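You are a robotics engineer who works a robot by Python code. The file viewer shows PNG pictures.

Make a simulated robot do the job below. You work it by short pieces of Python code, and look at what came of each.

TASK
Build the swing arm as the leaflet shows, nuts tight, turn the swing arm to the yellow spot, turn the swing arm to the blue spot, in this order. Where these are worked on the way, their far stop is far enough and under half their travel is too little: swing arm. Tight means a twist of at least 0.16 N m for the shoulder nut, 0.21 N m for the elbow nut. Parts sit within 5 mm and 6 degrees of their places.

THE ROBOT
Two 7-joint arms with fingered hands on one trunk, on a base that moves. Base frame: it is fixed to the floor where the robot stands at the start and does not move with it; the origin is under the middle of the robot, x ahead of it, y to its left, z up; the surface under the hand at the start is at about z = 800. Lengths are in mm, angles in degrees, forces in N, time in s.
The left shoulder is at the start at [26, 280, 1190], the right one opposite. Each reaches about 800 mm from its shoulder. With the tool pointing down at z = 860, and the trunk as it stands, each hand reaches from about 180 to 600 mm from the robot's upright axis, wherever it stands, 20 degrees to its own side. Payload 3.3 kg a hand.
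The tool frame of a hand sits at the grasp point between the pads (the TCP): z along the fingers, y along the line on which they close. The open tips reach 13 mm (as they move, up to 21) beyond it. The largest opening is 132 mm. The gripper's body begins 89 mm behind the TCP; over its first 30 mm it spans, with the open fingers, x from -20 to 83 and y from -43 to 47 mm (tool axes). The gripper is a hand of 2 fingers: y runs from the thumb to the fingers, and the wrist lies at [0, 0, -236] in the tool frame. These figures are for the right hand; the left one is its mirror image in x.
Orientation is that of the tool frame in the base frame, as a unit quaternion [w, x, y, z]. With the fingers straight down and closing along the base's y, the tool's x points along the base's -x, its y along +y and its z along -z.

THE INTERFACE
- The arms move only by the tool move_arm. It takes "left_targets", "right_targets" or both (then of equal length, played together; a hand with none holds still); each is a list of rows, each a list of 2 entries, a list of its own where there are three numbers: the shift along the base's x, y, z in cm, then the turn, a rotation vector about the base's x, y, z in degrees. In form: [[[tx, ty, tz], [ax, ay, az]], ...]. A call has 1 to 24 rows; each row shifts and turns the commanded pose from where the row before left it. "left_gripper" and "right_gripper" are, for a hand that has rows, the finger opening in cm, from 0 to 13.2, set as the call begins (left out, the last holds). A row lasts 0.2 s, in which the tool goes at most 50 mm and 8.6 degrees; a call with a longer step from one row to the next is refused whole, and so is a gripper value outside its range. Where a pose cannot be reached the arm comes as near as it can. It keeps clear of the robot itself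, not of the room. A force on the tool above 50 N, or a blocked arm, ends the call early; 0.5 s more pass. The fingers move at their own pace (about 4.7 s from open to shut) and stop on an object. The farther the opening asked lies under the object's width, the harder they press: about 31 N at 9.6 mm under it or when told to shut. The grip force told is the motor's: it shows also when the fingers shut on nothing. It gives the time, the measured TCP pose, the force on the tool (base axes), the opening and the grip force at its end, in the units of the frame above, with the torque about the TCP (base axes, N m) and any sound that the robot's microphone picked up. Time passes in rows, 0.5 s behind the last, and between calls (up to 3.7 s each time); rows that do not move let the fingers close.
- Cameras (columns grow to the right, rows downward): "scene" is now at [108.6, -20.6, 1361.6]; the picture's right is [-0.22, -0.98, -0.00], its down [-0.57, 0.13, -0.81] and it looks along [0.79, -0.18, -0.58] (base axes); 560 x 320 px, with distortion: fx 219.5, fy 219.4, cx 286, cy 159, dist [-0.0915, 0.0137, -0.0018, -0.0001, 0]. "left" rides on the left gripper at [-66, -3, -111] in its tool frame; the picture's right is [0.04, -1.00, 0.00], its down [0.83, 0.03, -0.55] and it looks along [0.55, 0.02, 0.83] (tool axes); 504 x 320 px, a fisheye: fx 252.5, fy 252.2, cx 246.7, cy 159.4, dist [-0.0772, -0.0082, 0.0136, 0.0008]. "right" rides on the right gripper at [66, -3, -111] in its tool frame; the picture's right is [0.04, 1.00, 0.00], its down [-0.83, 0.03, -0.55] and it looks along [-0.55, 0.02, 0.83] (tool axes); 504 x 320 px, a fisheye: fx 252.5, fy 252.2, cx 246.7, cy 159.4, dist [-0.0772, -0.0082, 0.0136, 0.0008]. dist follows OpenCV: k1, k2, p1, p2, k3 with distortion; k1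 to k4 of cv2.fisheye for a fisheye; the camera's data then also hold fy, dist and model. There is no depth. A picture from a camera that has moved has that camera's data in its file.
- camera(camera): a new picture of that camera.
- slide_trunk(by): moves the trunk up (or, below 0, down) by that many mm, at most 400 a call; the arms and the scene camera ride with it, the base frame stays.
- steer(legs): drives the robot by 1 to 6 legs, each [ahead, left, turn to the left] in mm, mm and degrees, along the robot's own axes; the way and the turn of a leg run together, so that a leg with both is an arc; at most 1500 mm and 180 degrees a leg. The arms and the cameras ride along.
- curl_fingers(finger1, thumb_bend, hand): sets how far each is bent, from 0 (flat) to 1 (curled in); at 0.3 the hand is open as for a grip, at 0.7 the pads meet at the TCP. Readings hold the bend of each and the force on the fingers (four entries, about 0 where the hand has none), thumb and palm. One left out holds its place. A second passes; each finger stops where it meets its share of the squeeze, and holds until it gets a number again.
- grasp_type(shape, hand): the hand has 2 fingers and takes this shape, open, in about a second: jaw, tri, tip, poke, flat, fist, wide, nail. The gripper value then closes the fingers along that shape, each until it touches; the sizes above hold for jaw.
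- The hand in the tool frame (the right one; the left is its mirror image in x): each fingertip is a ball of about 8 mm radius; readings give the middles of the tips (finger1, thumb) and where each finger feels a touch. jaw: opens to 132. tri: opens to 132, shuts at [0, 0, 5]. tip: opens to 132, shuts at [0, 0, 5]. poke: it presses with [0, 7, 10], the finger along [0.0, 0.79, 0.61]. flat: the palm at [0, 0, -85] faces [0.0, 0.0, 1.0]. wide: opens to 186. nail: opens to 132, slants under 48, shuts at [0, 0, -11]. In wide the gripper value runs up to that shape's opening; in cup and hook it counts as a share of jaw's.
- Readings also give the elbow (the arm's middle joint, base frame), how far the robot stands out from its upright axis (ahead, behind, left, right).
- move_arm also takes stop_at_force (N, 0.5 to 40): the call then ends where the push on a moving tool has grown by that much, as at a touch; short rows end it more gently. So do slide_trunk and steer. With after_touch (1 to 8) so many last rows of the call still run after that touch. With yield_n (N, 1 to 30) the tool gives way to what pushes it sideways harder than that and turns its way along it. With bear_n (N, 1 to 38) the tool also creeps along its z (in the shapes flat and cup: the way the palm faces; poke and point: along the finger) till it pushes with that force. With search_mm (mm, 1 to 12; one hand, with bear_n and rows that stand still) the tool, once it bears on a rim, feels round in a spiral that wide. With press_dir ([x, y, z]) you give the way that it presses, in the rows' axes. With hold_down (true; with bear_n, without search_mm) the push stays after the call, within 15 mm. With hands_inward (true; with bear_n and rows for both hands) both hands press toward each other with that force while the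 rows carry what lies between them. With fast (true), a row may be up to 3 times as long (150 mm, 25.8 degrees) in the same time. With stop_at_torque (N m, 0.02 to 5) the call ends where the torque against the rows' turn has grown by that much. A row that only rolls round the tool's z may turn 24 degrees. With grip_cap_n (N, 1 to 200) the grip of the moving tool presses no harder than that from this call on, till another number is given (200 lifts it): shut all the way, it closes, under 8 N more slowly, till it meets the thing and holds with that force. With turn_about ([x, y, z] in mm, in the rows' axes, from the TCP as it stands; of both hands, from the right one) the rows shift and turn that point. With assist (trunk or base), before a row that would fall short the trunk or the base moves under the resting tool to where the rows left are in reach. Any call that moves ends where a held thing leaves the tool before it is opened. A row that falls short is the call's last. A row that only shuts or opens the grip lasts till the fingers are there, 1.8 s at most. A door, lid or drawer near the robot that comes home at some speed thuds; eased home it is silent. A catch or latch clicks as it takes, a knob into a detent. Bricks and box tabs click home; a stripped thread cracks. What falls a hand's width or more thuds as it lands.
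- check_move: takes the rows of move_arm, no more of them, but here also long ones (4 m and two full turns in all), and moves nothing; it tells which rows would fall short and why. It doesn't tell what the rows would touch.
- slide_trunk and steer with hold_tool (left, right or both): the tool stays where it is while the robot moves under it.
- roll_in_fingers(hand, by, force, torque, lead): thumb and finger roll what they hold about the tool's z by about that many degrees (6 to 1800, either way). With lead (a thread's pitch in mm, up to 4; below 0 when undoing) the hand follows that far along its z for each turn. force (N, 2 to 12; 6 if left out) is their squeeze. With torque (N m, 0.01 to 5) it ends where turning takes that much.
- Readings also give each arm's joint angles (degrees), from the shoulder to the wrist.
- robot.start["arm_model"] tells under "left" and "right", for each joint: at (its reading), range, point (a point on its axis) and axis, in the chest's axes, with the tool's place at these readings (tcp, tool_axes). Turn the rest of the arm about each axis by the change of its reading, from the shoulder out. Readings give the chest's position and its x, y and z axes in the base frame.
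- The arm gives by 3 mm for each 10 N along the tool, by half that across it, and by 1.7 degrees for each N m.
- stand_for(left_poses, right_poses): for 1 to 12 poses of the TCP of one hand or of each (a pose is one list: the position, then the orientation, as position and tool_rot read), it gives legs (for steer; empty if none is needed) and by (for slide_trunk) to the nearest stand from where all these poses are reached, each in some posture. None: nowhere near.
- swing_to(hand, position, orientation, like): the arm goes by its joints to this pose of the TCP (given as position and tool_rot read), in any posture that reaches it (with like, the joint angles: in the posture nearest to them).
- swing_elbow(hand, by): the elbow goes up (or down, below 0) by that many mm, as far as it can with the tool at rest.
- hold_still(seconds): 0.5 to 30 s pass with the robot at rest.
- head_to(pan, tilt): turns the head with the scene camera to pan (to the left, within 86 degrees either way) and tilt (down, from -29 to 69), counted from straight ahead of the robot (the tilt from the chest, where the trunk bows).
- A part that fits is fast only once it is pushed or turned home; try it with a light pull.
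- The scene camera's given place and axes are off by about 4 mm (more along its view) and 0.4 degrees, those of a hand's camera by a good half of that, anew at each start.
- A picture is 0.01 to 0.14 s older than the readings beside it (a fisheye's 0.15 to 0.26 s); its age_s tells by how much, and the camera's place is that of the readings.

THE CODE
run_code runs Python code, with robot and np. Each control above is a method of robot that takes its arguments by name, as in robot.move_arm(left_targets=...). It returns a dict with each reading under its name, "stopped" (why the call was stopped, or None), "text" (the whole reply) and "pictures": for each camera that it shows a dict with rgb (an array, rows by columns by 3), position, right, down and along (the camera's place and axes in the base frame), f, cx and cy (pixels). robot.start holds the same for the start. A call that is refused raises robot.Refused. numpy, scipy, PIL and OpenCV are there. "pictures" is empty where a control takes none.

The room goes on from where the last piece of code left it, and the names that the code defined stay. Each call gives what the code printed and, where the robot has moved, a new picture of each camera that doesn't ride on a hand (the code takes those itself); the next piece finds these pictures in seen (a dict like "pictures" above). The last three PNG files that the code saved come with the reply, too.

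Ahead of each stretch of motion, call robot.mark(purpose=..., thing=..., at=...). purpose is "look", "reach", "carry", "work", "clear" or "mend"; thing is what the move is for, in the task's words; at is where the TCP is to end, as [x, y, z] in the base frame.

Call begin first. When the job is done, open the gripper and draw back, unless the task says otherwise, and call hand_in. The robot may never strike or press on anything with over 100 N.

Request:
begin()

```text
The code runs in /workdir/runs/start0.
time: 0.0
left_position: [276.8, 64.2, 1236.0]
left_tool_rot: [-0.001, -0.001, 1.0, 0.001]
left_contact_force: [0.5, -1.1, 0.1]
left_wrist_torque: [-0.03, 0.0, -0.03]
left_width: 132.3
left_finger_force: 0.1
left_shape: jaw
left_bend: [0.3, 0.3]
left_finger forces: [0.0, 0.0, 0.0, 0.1, 0.0, 0.0]
left_fingertips: [[-0.4, 73.9, 4.9], [0.0, -74.9, 5.1]]
left_joint angles: [168.1, -6.6, -118.8, 80.2, -74.3, 80.9, -103.1]
left_elbow: [106.6, 223.9, 1466.4]
right_position: [336.5, -233.3, 1182.6]
right_tool_rot: [0.0, 0.0, 1.0, 0.001]
right_contact_force: [0.0, -0.2, 0.2]
right_wrist_torque: [0.03, -0.02, 0.03]
right_width: 131.9
right_finger_force: 0.0
right_shape: jaw
right_bend: [0.3, 0.3]
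right_finger forces: [0.1, 0.0, 0.0, 0.1, 0.0, 0.1]
right_fingertips: [[0.6, 74.1, 5.0], [0.0, -73.1, 4.1]]
right_joint angles: [157.9, 19.7, -123.7, 95.8, -83.7, 59.5, 60.0]
right_elbow: [153.9, -354.6, 1443.5]
trunk travel left (down, up): [-472.0, 289.0]
robot x, y, heading: [3.4, -1.5, -0.2]
stands out: [384.0, 280.0, 337.0, 428.0]
chest position: [8.6, -0.3, 1190.3]
chest axes: [[0.9996, 0.0, -0.0294], [0.0, 1.0, 0.0009], [0.0294, -0.0009, 0.9996]]
head pan, tilt: [-12.6, 35.6]
at 0 s; pictures: scene
```

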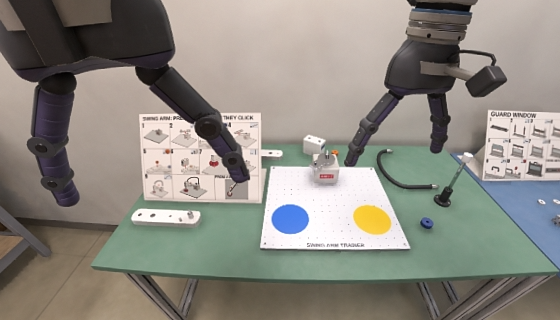

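```python
from PIL import Image
import cv2, os
print(os.getcwd())
print({k:(v if k not in('pictures','text','arm_model') else '...') for k,v in robot.start.items()})
print(robot.start['arm_model'])
def save(p,name,s=3):
    im=Image.fromarray(p['rgb']); im=im.resize((im.width*s,im.height*s),Image.LANCZOS); im.save(name)
P={}
for c in ['scene','left','right']:
    r=robot.camera(camera=c)
    p=r['pictures'][c]; P[c]=p
    print({k:v for k,v in p.items() if k!='rgb'})
    save(p,c+'0.png')
```

```text
/workdir/runs/start0
{'stopped': None, 'text': '...', 'time': 0.0, 'left_position': [276.8, 64.2, 1236.0], 'left_tool_rot': [-0.001, -0.001, 1.0, 0.001], 'left_contact_force': [0.5, -1.1, 0.1], 'left_wrist_torque': [-0.03, 0.0, -0.03], 'left_width': 132.3, 'left_finger_force': 0.1, 'left_shape': 'jaw', 'left_bend': [0.3, 0.3], 'left_finger forces': [0.0, 0.0, 0.0, 0.1, 0.0, 0.0], 'left_fingertips': [[-0.4, 73.9, 4.9], [0.0, -74.9, 5.1]], 'left_joint angles': [168.1, -6.6, -118.8, 80.2, -74.3, 80.9, -103.1], 'left_elbow': [106.6, 223.9, 1466.4], 'right_position': [336.5, -233.3, 1182.6], 'right_tool_rot': [0.0, 0.0, 1.0, 0.001], 'right_contact_force': [0.0, -0.2, 0.2], 'right_wrist_torque': [0.03, -0.02, 0.03], 'right_width': 131.9, 'right_finger_force': 0.0, 'right_shape': 'jaw', 'right_bend': [0.3, 0.3], 'right_finger forces': [0.1, 0.0, 0.0, 0.1, 0.0, 0.1], 'right_fingertips': [[0.6, 74.1, 5.0], [0.0, -73.1, 4.1]], 'right_joint angles': [157.9, 19.7, -123.7, 95.8, -83.7, 59.5, 60.0], 'right_elbow': [153.9, -354.6, 1443.5], 'trunk travel left (down, up)': [-472.0, 289.0], 'robot x, y, heading': [3.4, -1.5, -0.2], 'stands out': [384.0, 280.0, 337.0, 428.0], 'chest position': [8.6, -0.3, 1190.3], 'chest axes': [[0.9996, 0.0, -0.0294], [0.0, 1.0, 0.0009], [0.0294, -0.0009, 0.9996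]], 'head pan, tilt': [-12.6, 35.6], 'pictures': '...', 'arm_model': '...'}
{'left': {'at': [168.07, -6.58, -118.81, 80.19, -74.28, 80.93, -103.06], 'range': [[-66.0, 170.0], [-23.0, 147.0], [-147.0, 147.0], [2.0, 144.0], [-84.0, 84.0], [-115.0, 115.0], [-172.0, 172.0]], 'point': [[16.8, 215.2, 0.7], [16.8, 281.3, 0.6], [34.5, 271.4, 85.6], [88.7, 223.5, 278.3], [187.0, 50.9, 301.0], [255.4, 66.6, 291.9], [257.1, 66.6, 236.9]], 'axis': [[0.0, -1.0, 0.0009], [-0.9789, 0.0002, 0.2041], [-0.2028, 0.1136, -0.9726], [0.869, 0.4786, -0.1252], [-0.1229, -0.0363, -0.9917], [-0.2259, 0.9741, -0.0077], [-0.0309, 0.0007, 0.9995]], 'slides': [False, False, False, False, False, False, False], 'tcp': [262.7, 66.5, 55.7], 'tool_axes': [[-0.9995, 0.0, -0.0309], [0.0001, 1.0, -0.0007], [0.0309, -0.0007, -0.9995]]}, 'right': {'at': [157.94, 19.68, -123.74, 95.82, -83.71, 59.48, 60.04], 'range': [[-66.0, 170.0], [-23.0, 147.0], [-147.0, 147.0], [2.0, 144.0], [-84.0, 84.0], [-115.0, 115.0], [-172.0, 172.0]], 'point': [[16.8, -213.1, 1.1], [16.8, -279.2, 1.1], [47.5, -308.5, 77.5], [136.7, -354.8, 257.1], [263.4, -201.0, 274.5], [317.3, -231.6, 240.2], [319.0, -231.5, 185.2]], 'axis': [[0.0, -1.0, 0.0009], [0.9278, -0.0004, -0.3731], [0.3513, -0.336, 0.8739], [-0.7017, 0.5235, 0.4833], [0.4124, -0.2548, 0.8747], [0.5007, 0.8655, 0.0161], [0.0313, 0.0005, -0.9995]], 'slides': [False, False, False, False, False, False, False], 'tcp': [324.6, -231.4, 4.0], 'tool_axes': [[-0.9995, 0.0018, -0.0313], [0.0018, 1.0, 0.0005], [0.0313, 0.0005, -0.9995]]}}
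{'position': array([ 108.6,  -20.6, 1361.6]), 'right': array([-2.182e-01, -9.759e-01, -3.000e-04]), 'down': array([-0.5708,  0.1279, -0.8111]), 'along': array([ 0.7916, -0.1768, -0.5849]), 'f': 219.5, 'cx': 286.0, 'cy': 159.0, 'fy': 219.4, 'dist': array([-0.0915,  0.0137, -0.0018, -0.0001,  0.    ]), 'model': 'radial', 'age_s': 0.035}
{'position': array([ 342.3,   62. , 1347.3]), 'right': array([-0.0401, -0.9992, -0.0032]), 'down': array([-0.8331,  0.0317,  0.5522]), 'along': array([-0.5516,  0.0248, -0.8337]), 'f': 252.5, 'cx': 246.7, 'cy': 159.4, 'fy': 252.2, 'dist': array([-0.0772, -0.0082,  0.0136,  0.0008]), 'model': 'fisheye', 'age_s': 0.23}
{'position': array([ 269.5, -237. , 1293.4]), 'right': array([-0.0398,  0.9992,  0.002 ]), 'down': array([0.8333, 0.0321, 0.5519]), 'along': array([ 0.5514,  0.0236, -0.8339]), 'f': 252.5, 'cx': 246.7, 'cy': 159.4, 'fy': 252.2, 'dist': array([-0.0772, -0.0082,  0.0136,  0.0008]), 'model': 'fisheye', 'age_s': 0.214}
at 0 s; pictures: scene0.png, left0.png, right0.png
```

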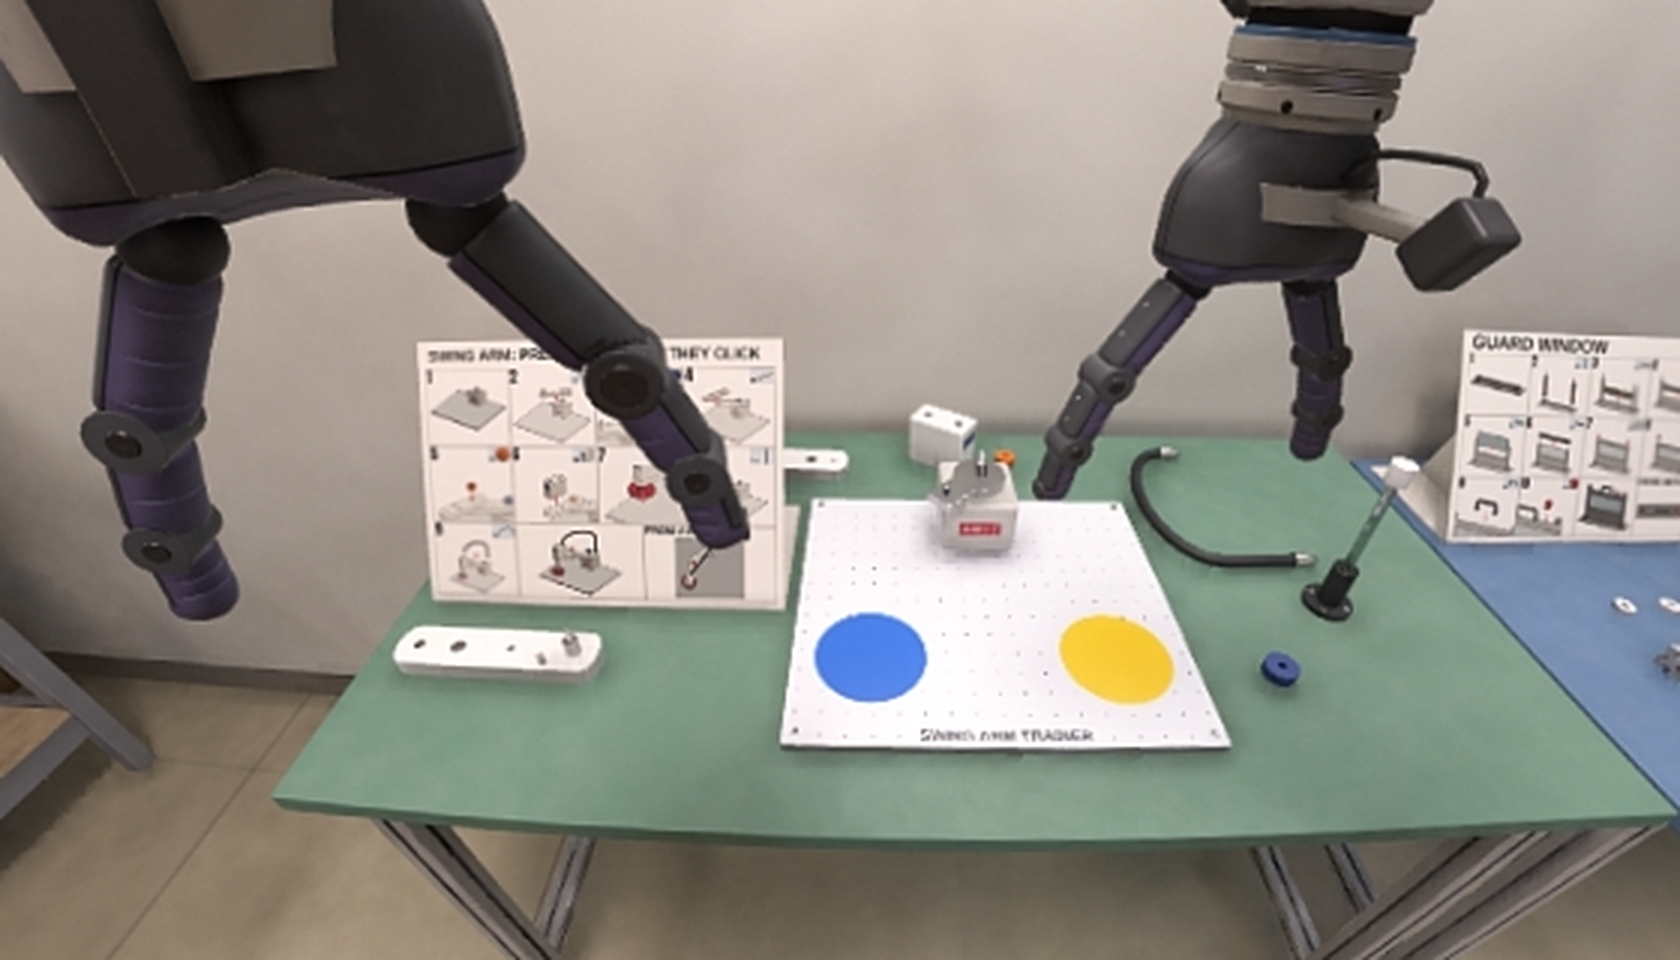

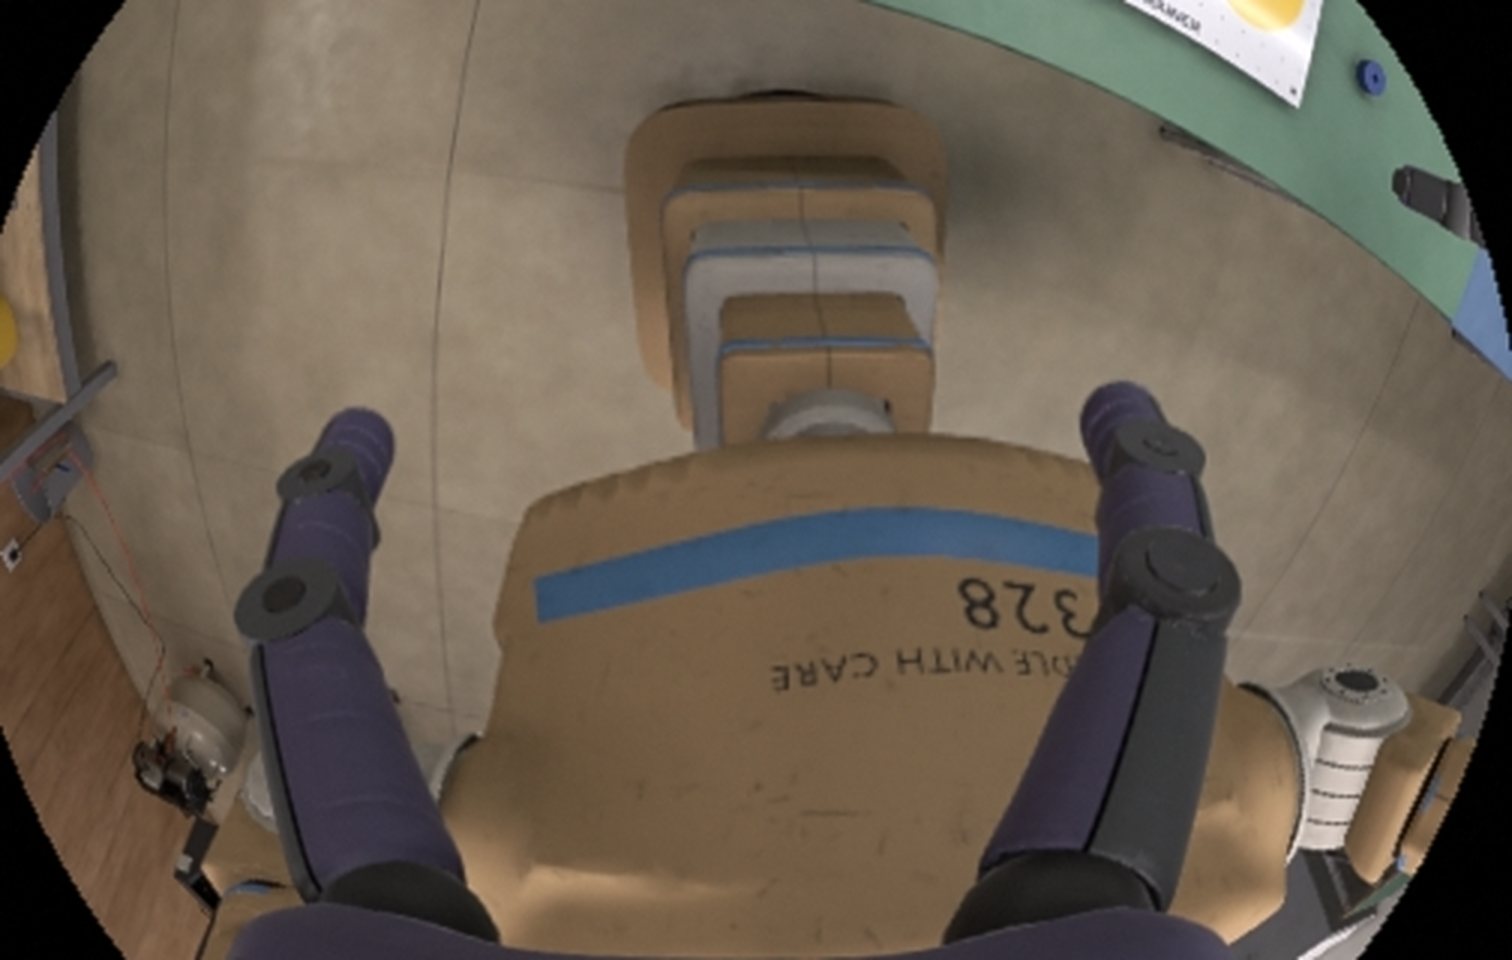

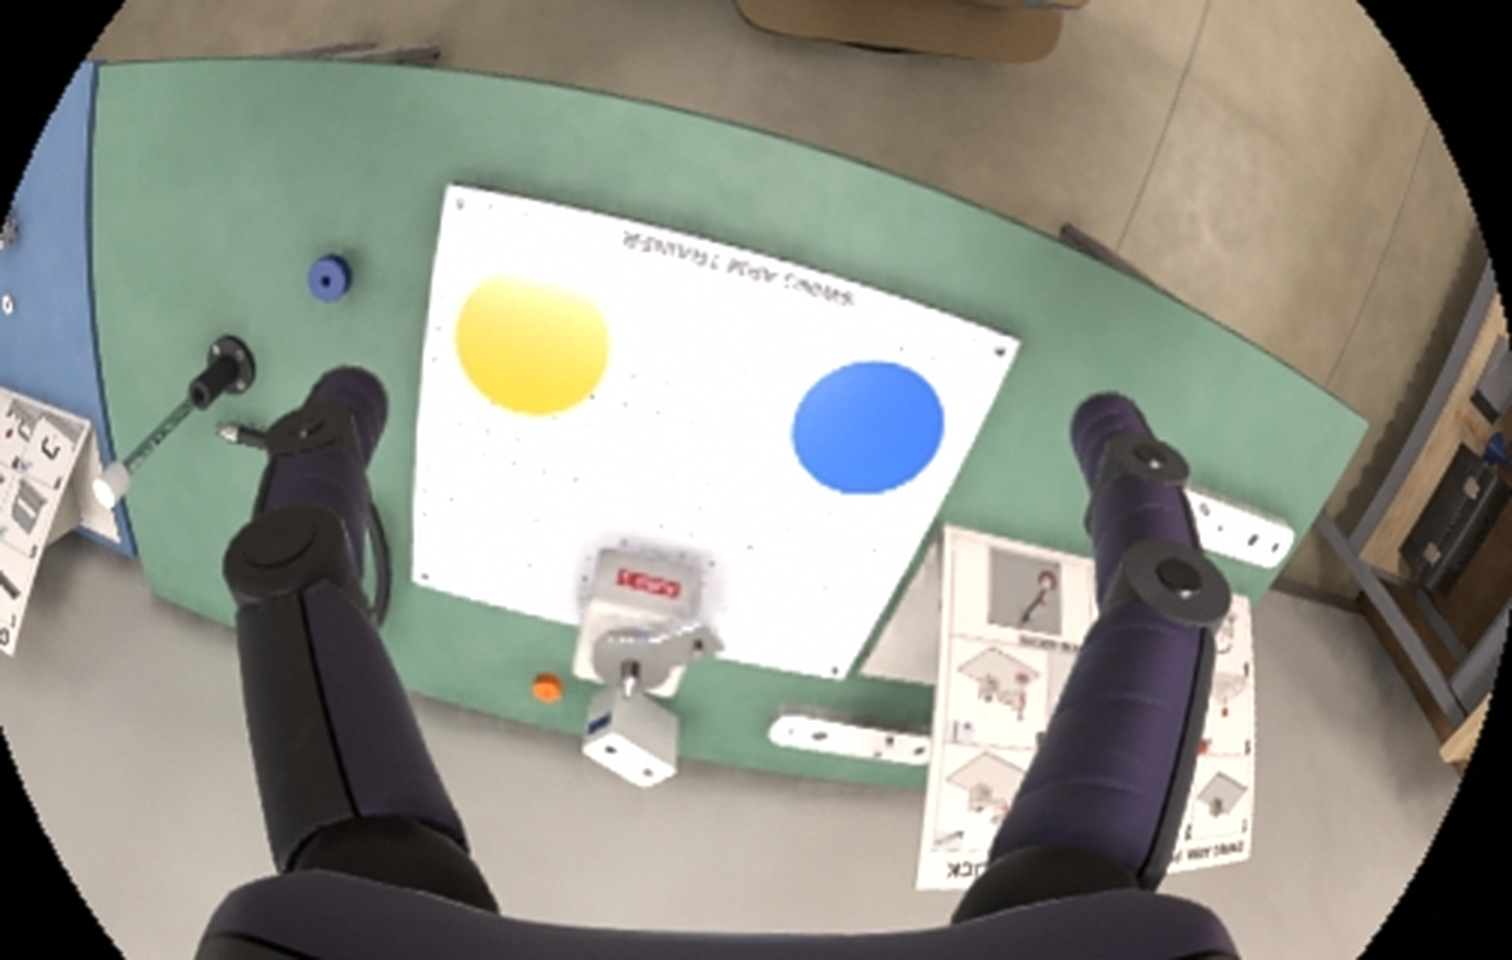

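```python
from scipy.spatial.transform import Rotation as Rot
from scipy.optimize import least_squares
np.set_printoptions(precision=2,suppress=True,linewidth=160)
def K(p): return np.array([[p['f'],0,p['cx']],[0,p['fy'],p['cy']],[0,0,1.]])
def Rc(p): return np.array([p['right'],p['down'],p['along']]).T
def ray(p,uv):
    pt=np.array([[uv]],float)
    if p['model']=='fisheye':
        xd=(uv[0]-p['cx'])/p['f']; yd=(uv[1]-p['cy'])/p['fy']; td=np.hypot(xd,yd); k=p['dist']; t=td
        for _ in range(30):
            t=t-(t*(1+k[0]*t**2+k[1]*t**4+k[2]*t**6+k[3]*t**8)-td)/(1+3*k[0]*t**2+5*k[1]*t**4+7*k[2]*t**6+9*k[3]*t**8)
        d=np.array([np.sin(t)*xd/max(td,1e-9),np.sin(t)*yd/max(td,1e-9),np.cos(t)])
    else:
        n=cv2.undistortPointsIter(pt,K(p),np.array(p['dist']),None,None,(3,100,1e-9))[0,0]
        d=np.array([n[0],n[1],1.])
    d=Rc(p)@d; return d/np.linalg.norm(d)
def onz(p,uv,z):
    d=ray(p,uv); o=np.array(p['position']); return o+d*(z-o[2])/d[2]
def proj(p,X):
    X=np.atleast_2d(np.array(X,float)); c=np.linalg.solve(Rc(p),(X-p['position']).T).T
    if p['model']=='fisheye':
        r=np.hypot(c[:,0],c[:,1]); t=np.arctan2(r,c[:,2]); k=p['dist']
        td=t*(1+k[0]*t**2+k[1]*t**4+k[2]*t**6+k[3]*t**8)
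        o=np.stack([p['f']*td*c[:,0]/np.maximum(r,1e-9)+p['cx'],p['fy']*td*c[:,1]/np.maximum(r,1e-9)+p['cy']],1)
    else:
        o=cv2.projectPoints(c,np.zeros(3),np.zeros(3),K(p),np.array(p['dist']))[0][:,0]
    return o if len(o)>1 else o[0]
def tri(*obs):
    A=np.zeros((3,3));b=np.zeros(3)
    for p,uv in obs:
        d=ray(p,uv);M=np.eye(3)-np.outer(d,d);A+=M;b+=M@p['position']
    X=np.linalg.solve(A,b)
    return X,[np.round(proj(p,X)-uv,1) for p,uv in obs]
def snap(c,n=6):
    ps=[robot.camera(camera=c)['pictures'][c] for _ in range(n)]
    p=dict(ps[-1]); p['rgb']=np.clip(np.mean([q['rgb'].astype(float) for q in ps],0)+.5,0,255).astype(np.uint8); return p
from PIL import ImageDraw
def crop(p,box,name,s=8,grid=10,pts=None,rot=0,gamma=1):
    x0,y0,x1,y1=box
    a=p['rgb']
    if gamma!=1: a=(255*(a/255.)**gamma).astype(np.uint8)
    im=Image.fromarray(a).crop(box).resize(((x1-x0)*s,(y1-y0)*s),Image.BICUBIC)
    d=ImageDraw.Draw(im)
    if grid:
        for x in range((x0//grid+1)*grid,x1,grid):
            X=(x-x0+.5)*s; d.line([X,0,X,8],fill='red'); d.text((X+2,8),str(x),fill='red')
            for y in range((y0//grid+1)*grid,y1,grid):
                Y=(y-y0+.5)*s; d.point([(X,Y),(X+1,Y),(X,Y+1),(X-1,Y),(X,Y-1)],fill='red')
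        for y in range((y0//grid+1)*grid,y1,grid):
            Y=(y-y0+.5)*s; d.line([0,Y,8,Y],fill='red'); d.text((10,Y-5),str(y),fill='red')
    if pts is not None:
        for u,v in np.atleast_2d(pts):
            X=(u-x0+.5)*s;Y=(v-y0+.5)*s; d.ellipse([X-1.5,Y-1.5,X+1.5,Y+1.5],fill='lime')
    if rot: im=im.rotate(rot,expand=True)
    im.save(name)
def s3(u,v): return ((u+.5)/3-.5,(v+.5)/3-.5)
t0=robot.camera(camera='scene'); print(t0.get('time'))
S0=snap('scene',10);R0=snap('right',10)
print(robot.camera(camera='scene')['text'])
for n,a,b in [('boardFL',(781,744),(1020,342)),('boardFR',(1230,745),(449,184)),('boardBL',(812,500),(846,678)),('boardBR',(1120,502),(413,582)),('blue nut',(1282,664),(326,281)),('orange',(1004,456),(546,689)),('tableFL',(275,796),(1367,421)),('blue',(870,657),(868,427)),('yel',(1116,658),(532,344)),('knob',(1405,464),(106,492)),('stud',(981,455),(630,692)),('box hole1',(929,414),(648,772)),('box hole2',(958,424),(610,749)),('link2 hole',(811,459),(820,736)),('link1 hole',(419,644),(1275,547)),('link1 hole2',(458,646),(1253,540)),('leaf BR',(785,607),(945,525)),('leaf TR',(783,339),(918,888)),('leaf TL',(417,342),(1250,858))]:
    print(n,*tri((S0,s3(*a)),(R0,s3(*b))))
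crop(S0,(130,105,275,210),'a.png',10,0)
crop(S0,(255,125,485,240),'b.png',7,0)
crop(R0,(170,160,440,300),'c.png',6,0,rot=180,gamma=1.5)
```

```text
None
taken
boardFL [461.18 -24.09 807.42] [array([-0.2, -0.3]), array([-0.2, -0.4])]
boardFR [ 354.59 -428.48  817.29] [array([-0.4, -0.2]), array([-0.3, -0.4])]
boardBL [ 814.39 -112.88  812.72] [array([0.1, 0.1]), array([0. , 0.2])]
boardBR [ 706.51 -516.54  821.23] [array([0.2, 0.2]), array([0.2, 0.4])]
blue nut [ 414.23 -531.14  830.98] [array([-0.4, -0.1]), array([-0.3, -0.3])]
orange [ 847.89 -407.64  816.86] [array([0.3, 0.7]), array([0.3, 1. ])]
tableFL [500.72 454.7  789.62] [array([0. , 0.1]), array([0. , 0.1])]
blue [ 542.3  -129.75  805.79] [array([0.2, 0.2]), array([0.1, 0.3])]
yel [ 474.66 -375.28  817.7 ] [array([-0.4, -0.3]), array([-0.3, -0.5])]
knob [ 471.37 -636.04 1024.81] [array([-1.1,  0. ]), array([-1. , -0.5])]
stud [ 705.04 -301.75  929.78] [array([0.1, 0.3]), array([0.1, 0.5])]
box hole1 [ 900.15 -302.92  873.41] [array([0.1, 0.4]), array([0.1, 0.6])]
box hole2 [ 873.28 -339.07  866.94] [array([0.2, 0.5]), array([0.1, 0.8])]
link2 hole [ 909.08 -127.21  814.33] [array([0.1, 0.3]), array([0.1, 0.5])]
link1 hole [655.09 353.11 809.5 ] [array([0. , 0.1]), array([0. , 0.1])]
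link1 hole2 [643.13 307.3  811.1 ] [array([-0. , -0.1]), array([-0. , -0.1])]
leaf BR [631.49 -51.67 806.85] [array([0.1, 0.3]), array([0.1, 0.4])]
leaf TR [ 778.61  -85.52 1065.37] [array([0. , 0.4]), array([0. , 0.5])]
leaf TL [ 885.3   329.54 1062.49] [array([0. , 0.2]), array([0. , 0.2])]
at 0 s; pictures: a.png, b.png, c.png
```

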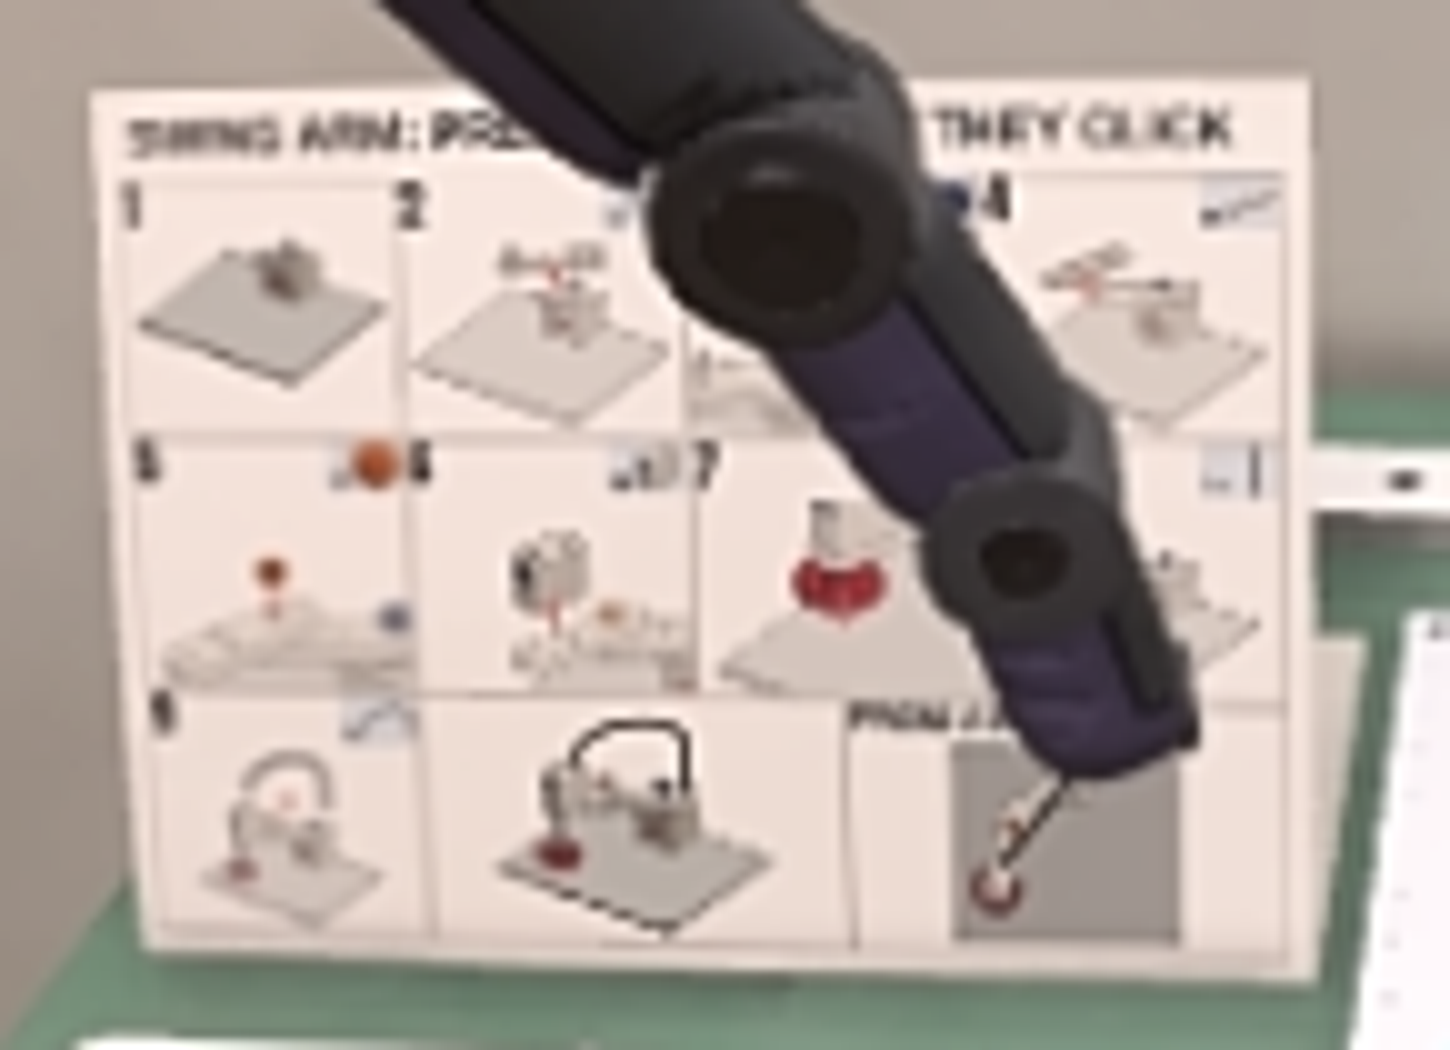

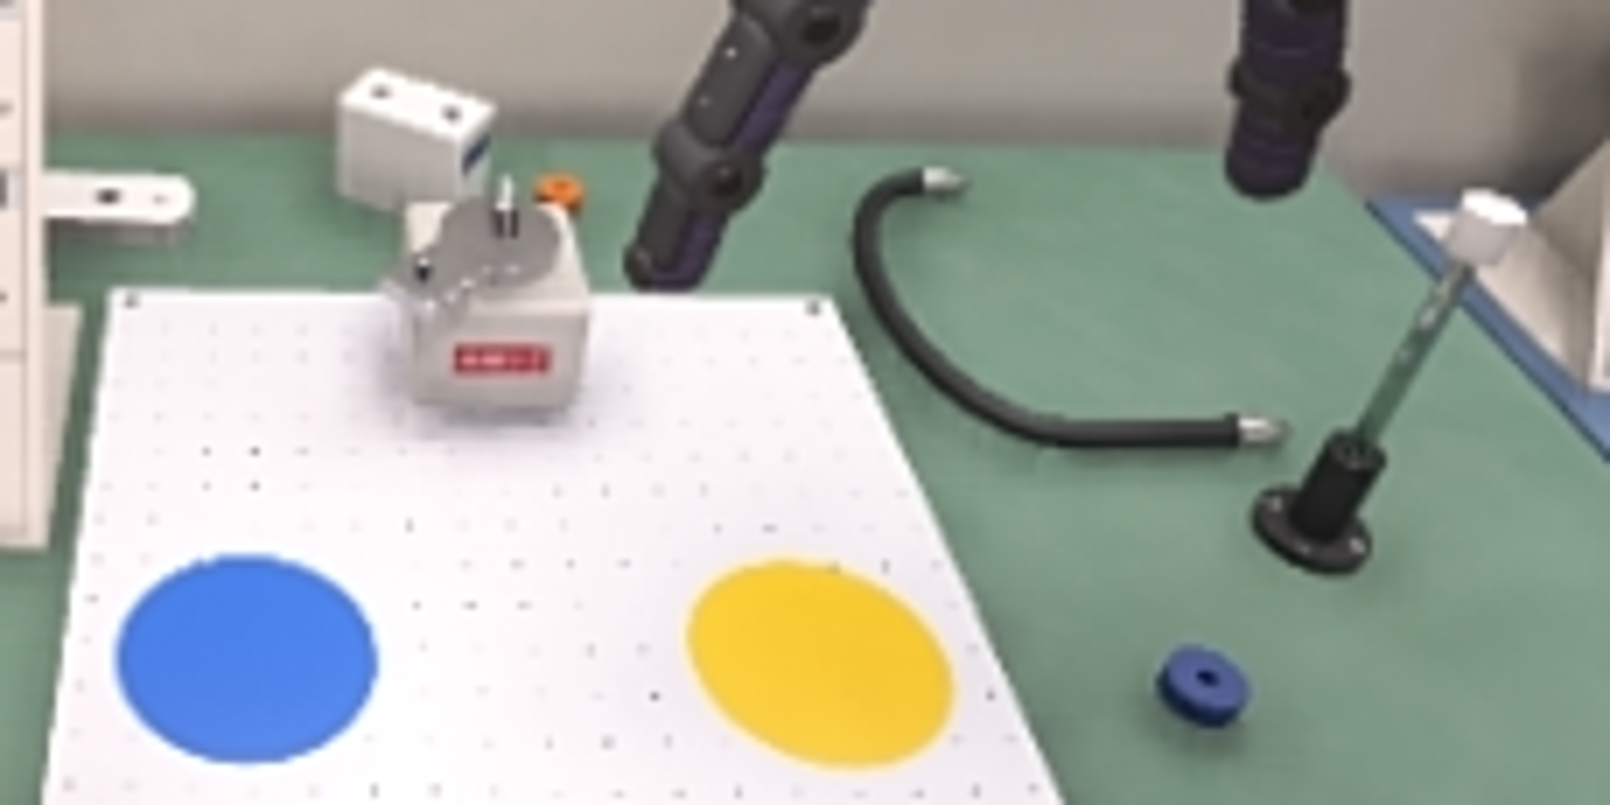

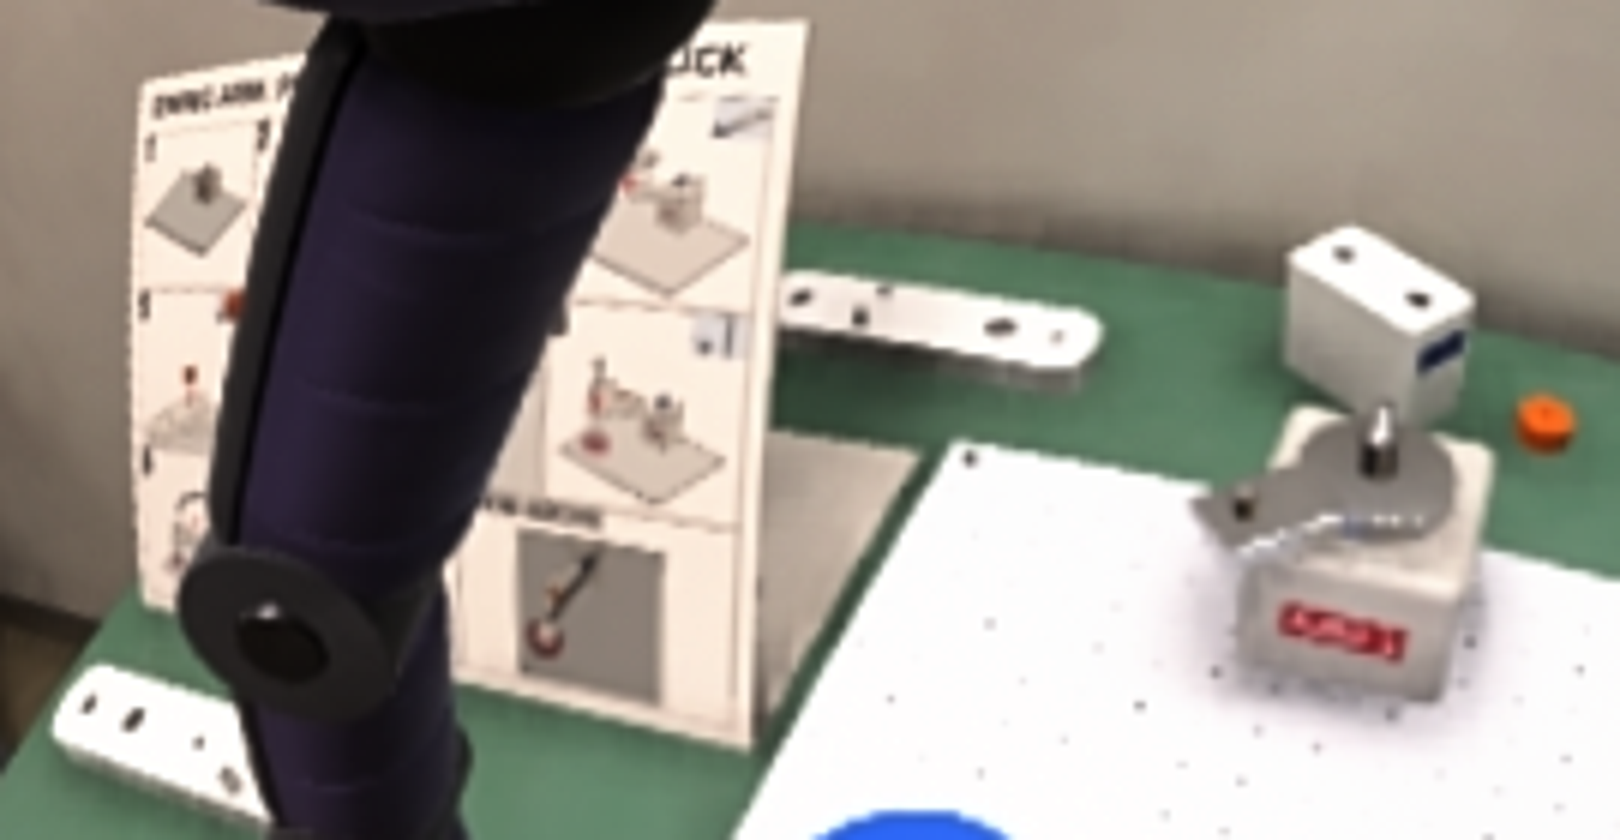

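```python
L0=snap('left',6)
for n,uv in [('base front',(790,100)),('seg1',(800,188)),('seg2',(810,250)),('seg3',(826,345)),('neck',(830,392)),('chest',(850,435)),('seg1L',(665,215)),('seg1R',(935,215)),('seg2L',(686,270)),('seg2R',(935,270)),('seg3L',(722,355)),('seg3R',(932,355))]:
    print(n,[onz(L0,s3(*uv),z)[:2].round(0).tolist() for z in (100,250,400,550,700,800,900,1000,1100)])
for n,uv in [('base front',(900,48)),('c1',(1055,40)),('c2',(745,15))]:
    print(n,[onz(R0,s3(*uv),z)[:2].round(0).tolist() for z in (100,250,400)])
for uv in [(275,796),(700,836),(1000,841),(1400,828),(1668,813),(1330,440),(800,433)]:
    print(onz(S0,s3(*uv),800))
q=[0,0,1,0]
for pos in ([886,-321,850],[848,-408,815],[920,-80,815],[705,-302,930],[627,248,815]):
    print(pos,robot.stand_for(right_poses=[pos+q])['text'])
print(robot.check_move(right_targets=[[[40,0,-30],[0,0,0]]]))
```

```text
base front [[249.0, -9.0], [260.0, -1.0], [271.0, 8.0], [283.0, 16.0], [294.0, 25.0], [301.0, 31.0], [309.0, 36.0], [316.0, 42.0], [324.0, 48.0]]
seg1 [[93.0, -22.0], [123.0, -12.0], [153.0, -2.0], [183.0, 8.0], [213.0, 18.0], [233.0, 25.0], [253.0, 32.0], [273.0, 39.0], [293.0, 45.0]]
seg2 [[-19.0, -37.0], [25.0, -25.0], [68.0, -13.0], [111.0, -1.0], [155.0, 11.0], [184.0, 19.0], [213.0, 26.0], [242.0, 34.0], [271.0, 42.0]]
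seg3 [[-200.0, -65.0], [-134.0, -50.0], [-69.0, -34.0], [-4.0, -19.0], [61.0, -4.0], [105.0, 6.0], [148.0, 16.0], [191.0, 27.0], [235.0, 37.0]]
neck [[-295.0, -73.0], [-219.0, -57.0], [-142.0, -41.0], [-65.0, -25.0], [11.0, -8.0], [63.0, 3.0], [114.0, 13.0], [165.0, 24.0], [216.0, 35.0]]
chest [[-389.0, -114.0], [-301.0, -93.0], [-213.0, -72.0], [-125.0, -50.0], [-37.0, -29.0], [21.0, -15.0], [80.0, -1.0], [139.0, 13.0], [197.0, 27.0]]
seg1L [[55.0, 205.0], [89.0, 188.0], [124.0, 171.0], [158.0, 154.0], [193.0, 136.0], [216.0, 125.0], [239.0, 113.0], [262.0, 102.0], [285.0, 90.0]]
seg1R [[48.0, -255.0], [83.0, -217.0], [118.0, -178.0], [154.0, -140.0], [189.0, -102.0], [213.0, -77.0], [237.0, -52.0], [260.0, -26.0], [284.0, -1.0]]
seg2L [[-48.0, 176.0], [-1.0, 163.0], [46.0, 149.0], [93.0, 135.0], [140.0, 121.0], [171.0, 112.0], [202.0, 103.0], [234.0, 94.0], [265.0, 85.0]]
seg2R [[-55.0, -259.0], [-7.0, -220.0], [41.0, -182.0], [88.0, -143.0], [136.0, -105.0], [168.0, -79.0], [200.0, -53.0], [232.0, -27.0], [264.0, -2.0]]
seg3L [[-213.0, 123.0], [-147.0, 115.0], [-80.0, 108.0], [-13.0, 101.0], [54.0, 93.0], [98.0, 89.0], [143.0, 84.0], [188.0, 79.0], [232.0, 74.0]]
seg3R [[-222.0, -263.0], [-154.0, -224.0], [-86.0, -185.0], [-18.0, -146.0], [50.0, -107.0], [95.0, -81.0], [140.0, -55.0], [185.0, -29.0], [230.0, -3.0]]
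base front [[245.0, 12.0], [248.0, -20.0], [251.0, -51.0]]
c1 [[178.0, 275.0], [189.0, 211.0], [201.0, 146.0]]
c2 [[211.0, -231.0], [218.0, -232.0], [226.0, -233.0]]
[493.87 446.27 800.  ]
[390.94  54.54 800.  ]
[ 331.72 -192.01  800.  ]
[ 246.09 -540.88  800.  ]
[ 180.09 -806.99  800.  ]
[ 800.85 -980.18  800.  ]
[1010.55 -124.6   800.  ]
[886, -321, 850] legs: [[300.0, 0.0, 0.0], [0.0, 0.0, 30.0]]
by: -100.0
[848, -408, 815] legs: [[300.0, 0.0, 0.0], [0.0, 0.0, 30.0]]
by: -100.0
[920, -80, 815] legs: [[300.0, 150.0, 0.0], [0.0, 0.0, 30.0]]
by: -100.0
[705, -302, 930] legs: [[225.0, 0.0, 0.0]]
by: 0.0
[627, 248, 815] legs: [[225.0, 225.0, 0.0], [0.0, 0.0, 15.0]]
by: 0.0
{'stopped': None, 'text': 'right hand would fall short: row 1 (row 1: joint 3 at its end (1 is at the shoulder); short by 272.0 mm and 0.0 degrees; no clear posture reaches the last pose from here; it does with the base 200.0 mm ahead and 0.0 to the left; with assist the robot looks for a place from which the rows are in reach)\nright fingertips at the last pose, as now bent (base frame): [[735.0, -158.0, 879.0], [735.0, -306.0, 878.0]]', 'right hand would fall short': 'row 1 (row 1: joint 3 at its end (1 is at the shoulder); short by 272.0 mm and 0.0 degrees; no clear posture reaches the last pose from here; it does with the base 200.0 mm ahead and 0.0 to the left; with assist the robot looks for a place from which the rows are in reach)', 'right fingertips at the last pose, as now bent (base frame)': [[735.0, -158.0, 879.0], [735.0, -306.0, 878.0]], 'pictures': {}}
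at 0 s; pictures: scene
```

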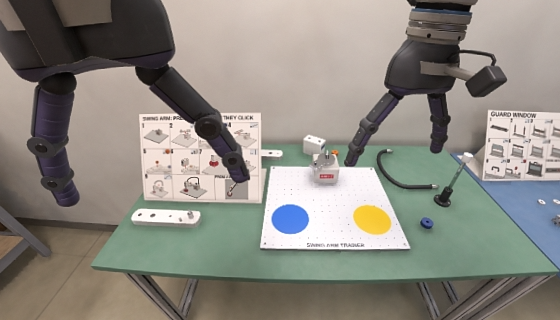

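```python
TH=np.radians(-14.3)
U=np.array([np.cos(TH),np.sin(TH),0]);V=np.array([-np.sin(TH),np.cos(TH),0]);Z=np.array([0,0,1.])
TB=np.array([U,V,Z]).T
def B(u,v=None,z=None): return TB@(np.array([u,v,z],float) if v is not None else np.array(u,float))
def T(x): return TB.T@np.array(x,float)
ST=dict(robot.start)
def upd(r,show=True):
    ST.update({k:v for k,v in r.items() if k not in('pictures',)})
    if show: rep(r)
    return r
def rep(r):
    print('t',r.get('time'),'stopped:',r.get('stopped'))
    known=set(robot.start.keys())
    for k,v in r.items():
        if k not in known: print('  ',k,':',v)
    for h in('left','right'):
        if h+'_position' in r: print('  ',h,'T',T(r[h+'_position']).round(1),'F',T(r[h+'_contact_force']).round(1),'M',T(r[h+'_wrist_torque']).round(2),'w',r[h+'_width'],'g',r[h+'_finger_force'],'j',np.round(r[h+'_joint angles']).astype(int))
def leg_to(u,v,hd=0):
    x,y,h=ST['robot x, y, heading']; g=B(u,v,0)[:2]; h=np.radians(h); th=TH+np.radians(hd)-h
    d=np.array([[np.cos(h),np.sin(h)],[-np.sin(h),np.cos(h)]])@(g-[x,y])
    if abs(th)>1e-4:
        Vm=np.array([[np.sin(th),-(1-np.cos(th))],[1-np.cos(th),np.sin(th)]])/th; d=np.linalg.solve(Vm,d)
    return [float(d[0]),float(d[1]),float(np.degrees(th))]
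def base():
    x,y,h=ST['robot x, y, heading']; return T([x,y,0])[:2].round(1),round(h-np.degrees(TH),2)
def mark(p,t,at): robot.mark(purpose=p,thing=t,at=[float(a) for a in B(at)])
print(leg_to(215,-70))
mark('reach','swing arm parts',[490,-5,1236])
r=upd(robot.steer(legs=[leg_to(215,-70)])); print(base(), r['pictures'].keys())
S1=snap('scene');R1=snap('right');L1=snap('left')
save(S1,'a.png');save(R1,'b.png');save(L1,'c.png')
```

```text
[201.72953257064182, -95.03959087331184, -14.100000000000001]
t 2.6 stopped: None
   left T [ 488.4    0.4 1235.9] F [ 0.6  1.1 -0.3] M [-0.02  0.06  0.  ] w 132.3 g 0.0 j [ 168   -7 -119   80  -74   81 -103]
   right T [ 553.4 -297.7 1182.4] F [-0.1  0.1 -0.4] M [0.04 0.02 0.  ] w 131.9 g 0.1 j [ 158   20 -124   96  -84   60   60]
(array([212.4, -64.9]), np.float64(0.6)) dict_keys([])
at 3 s; pictures: scene, a.png, b.png, c.png
```

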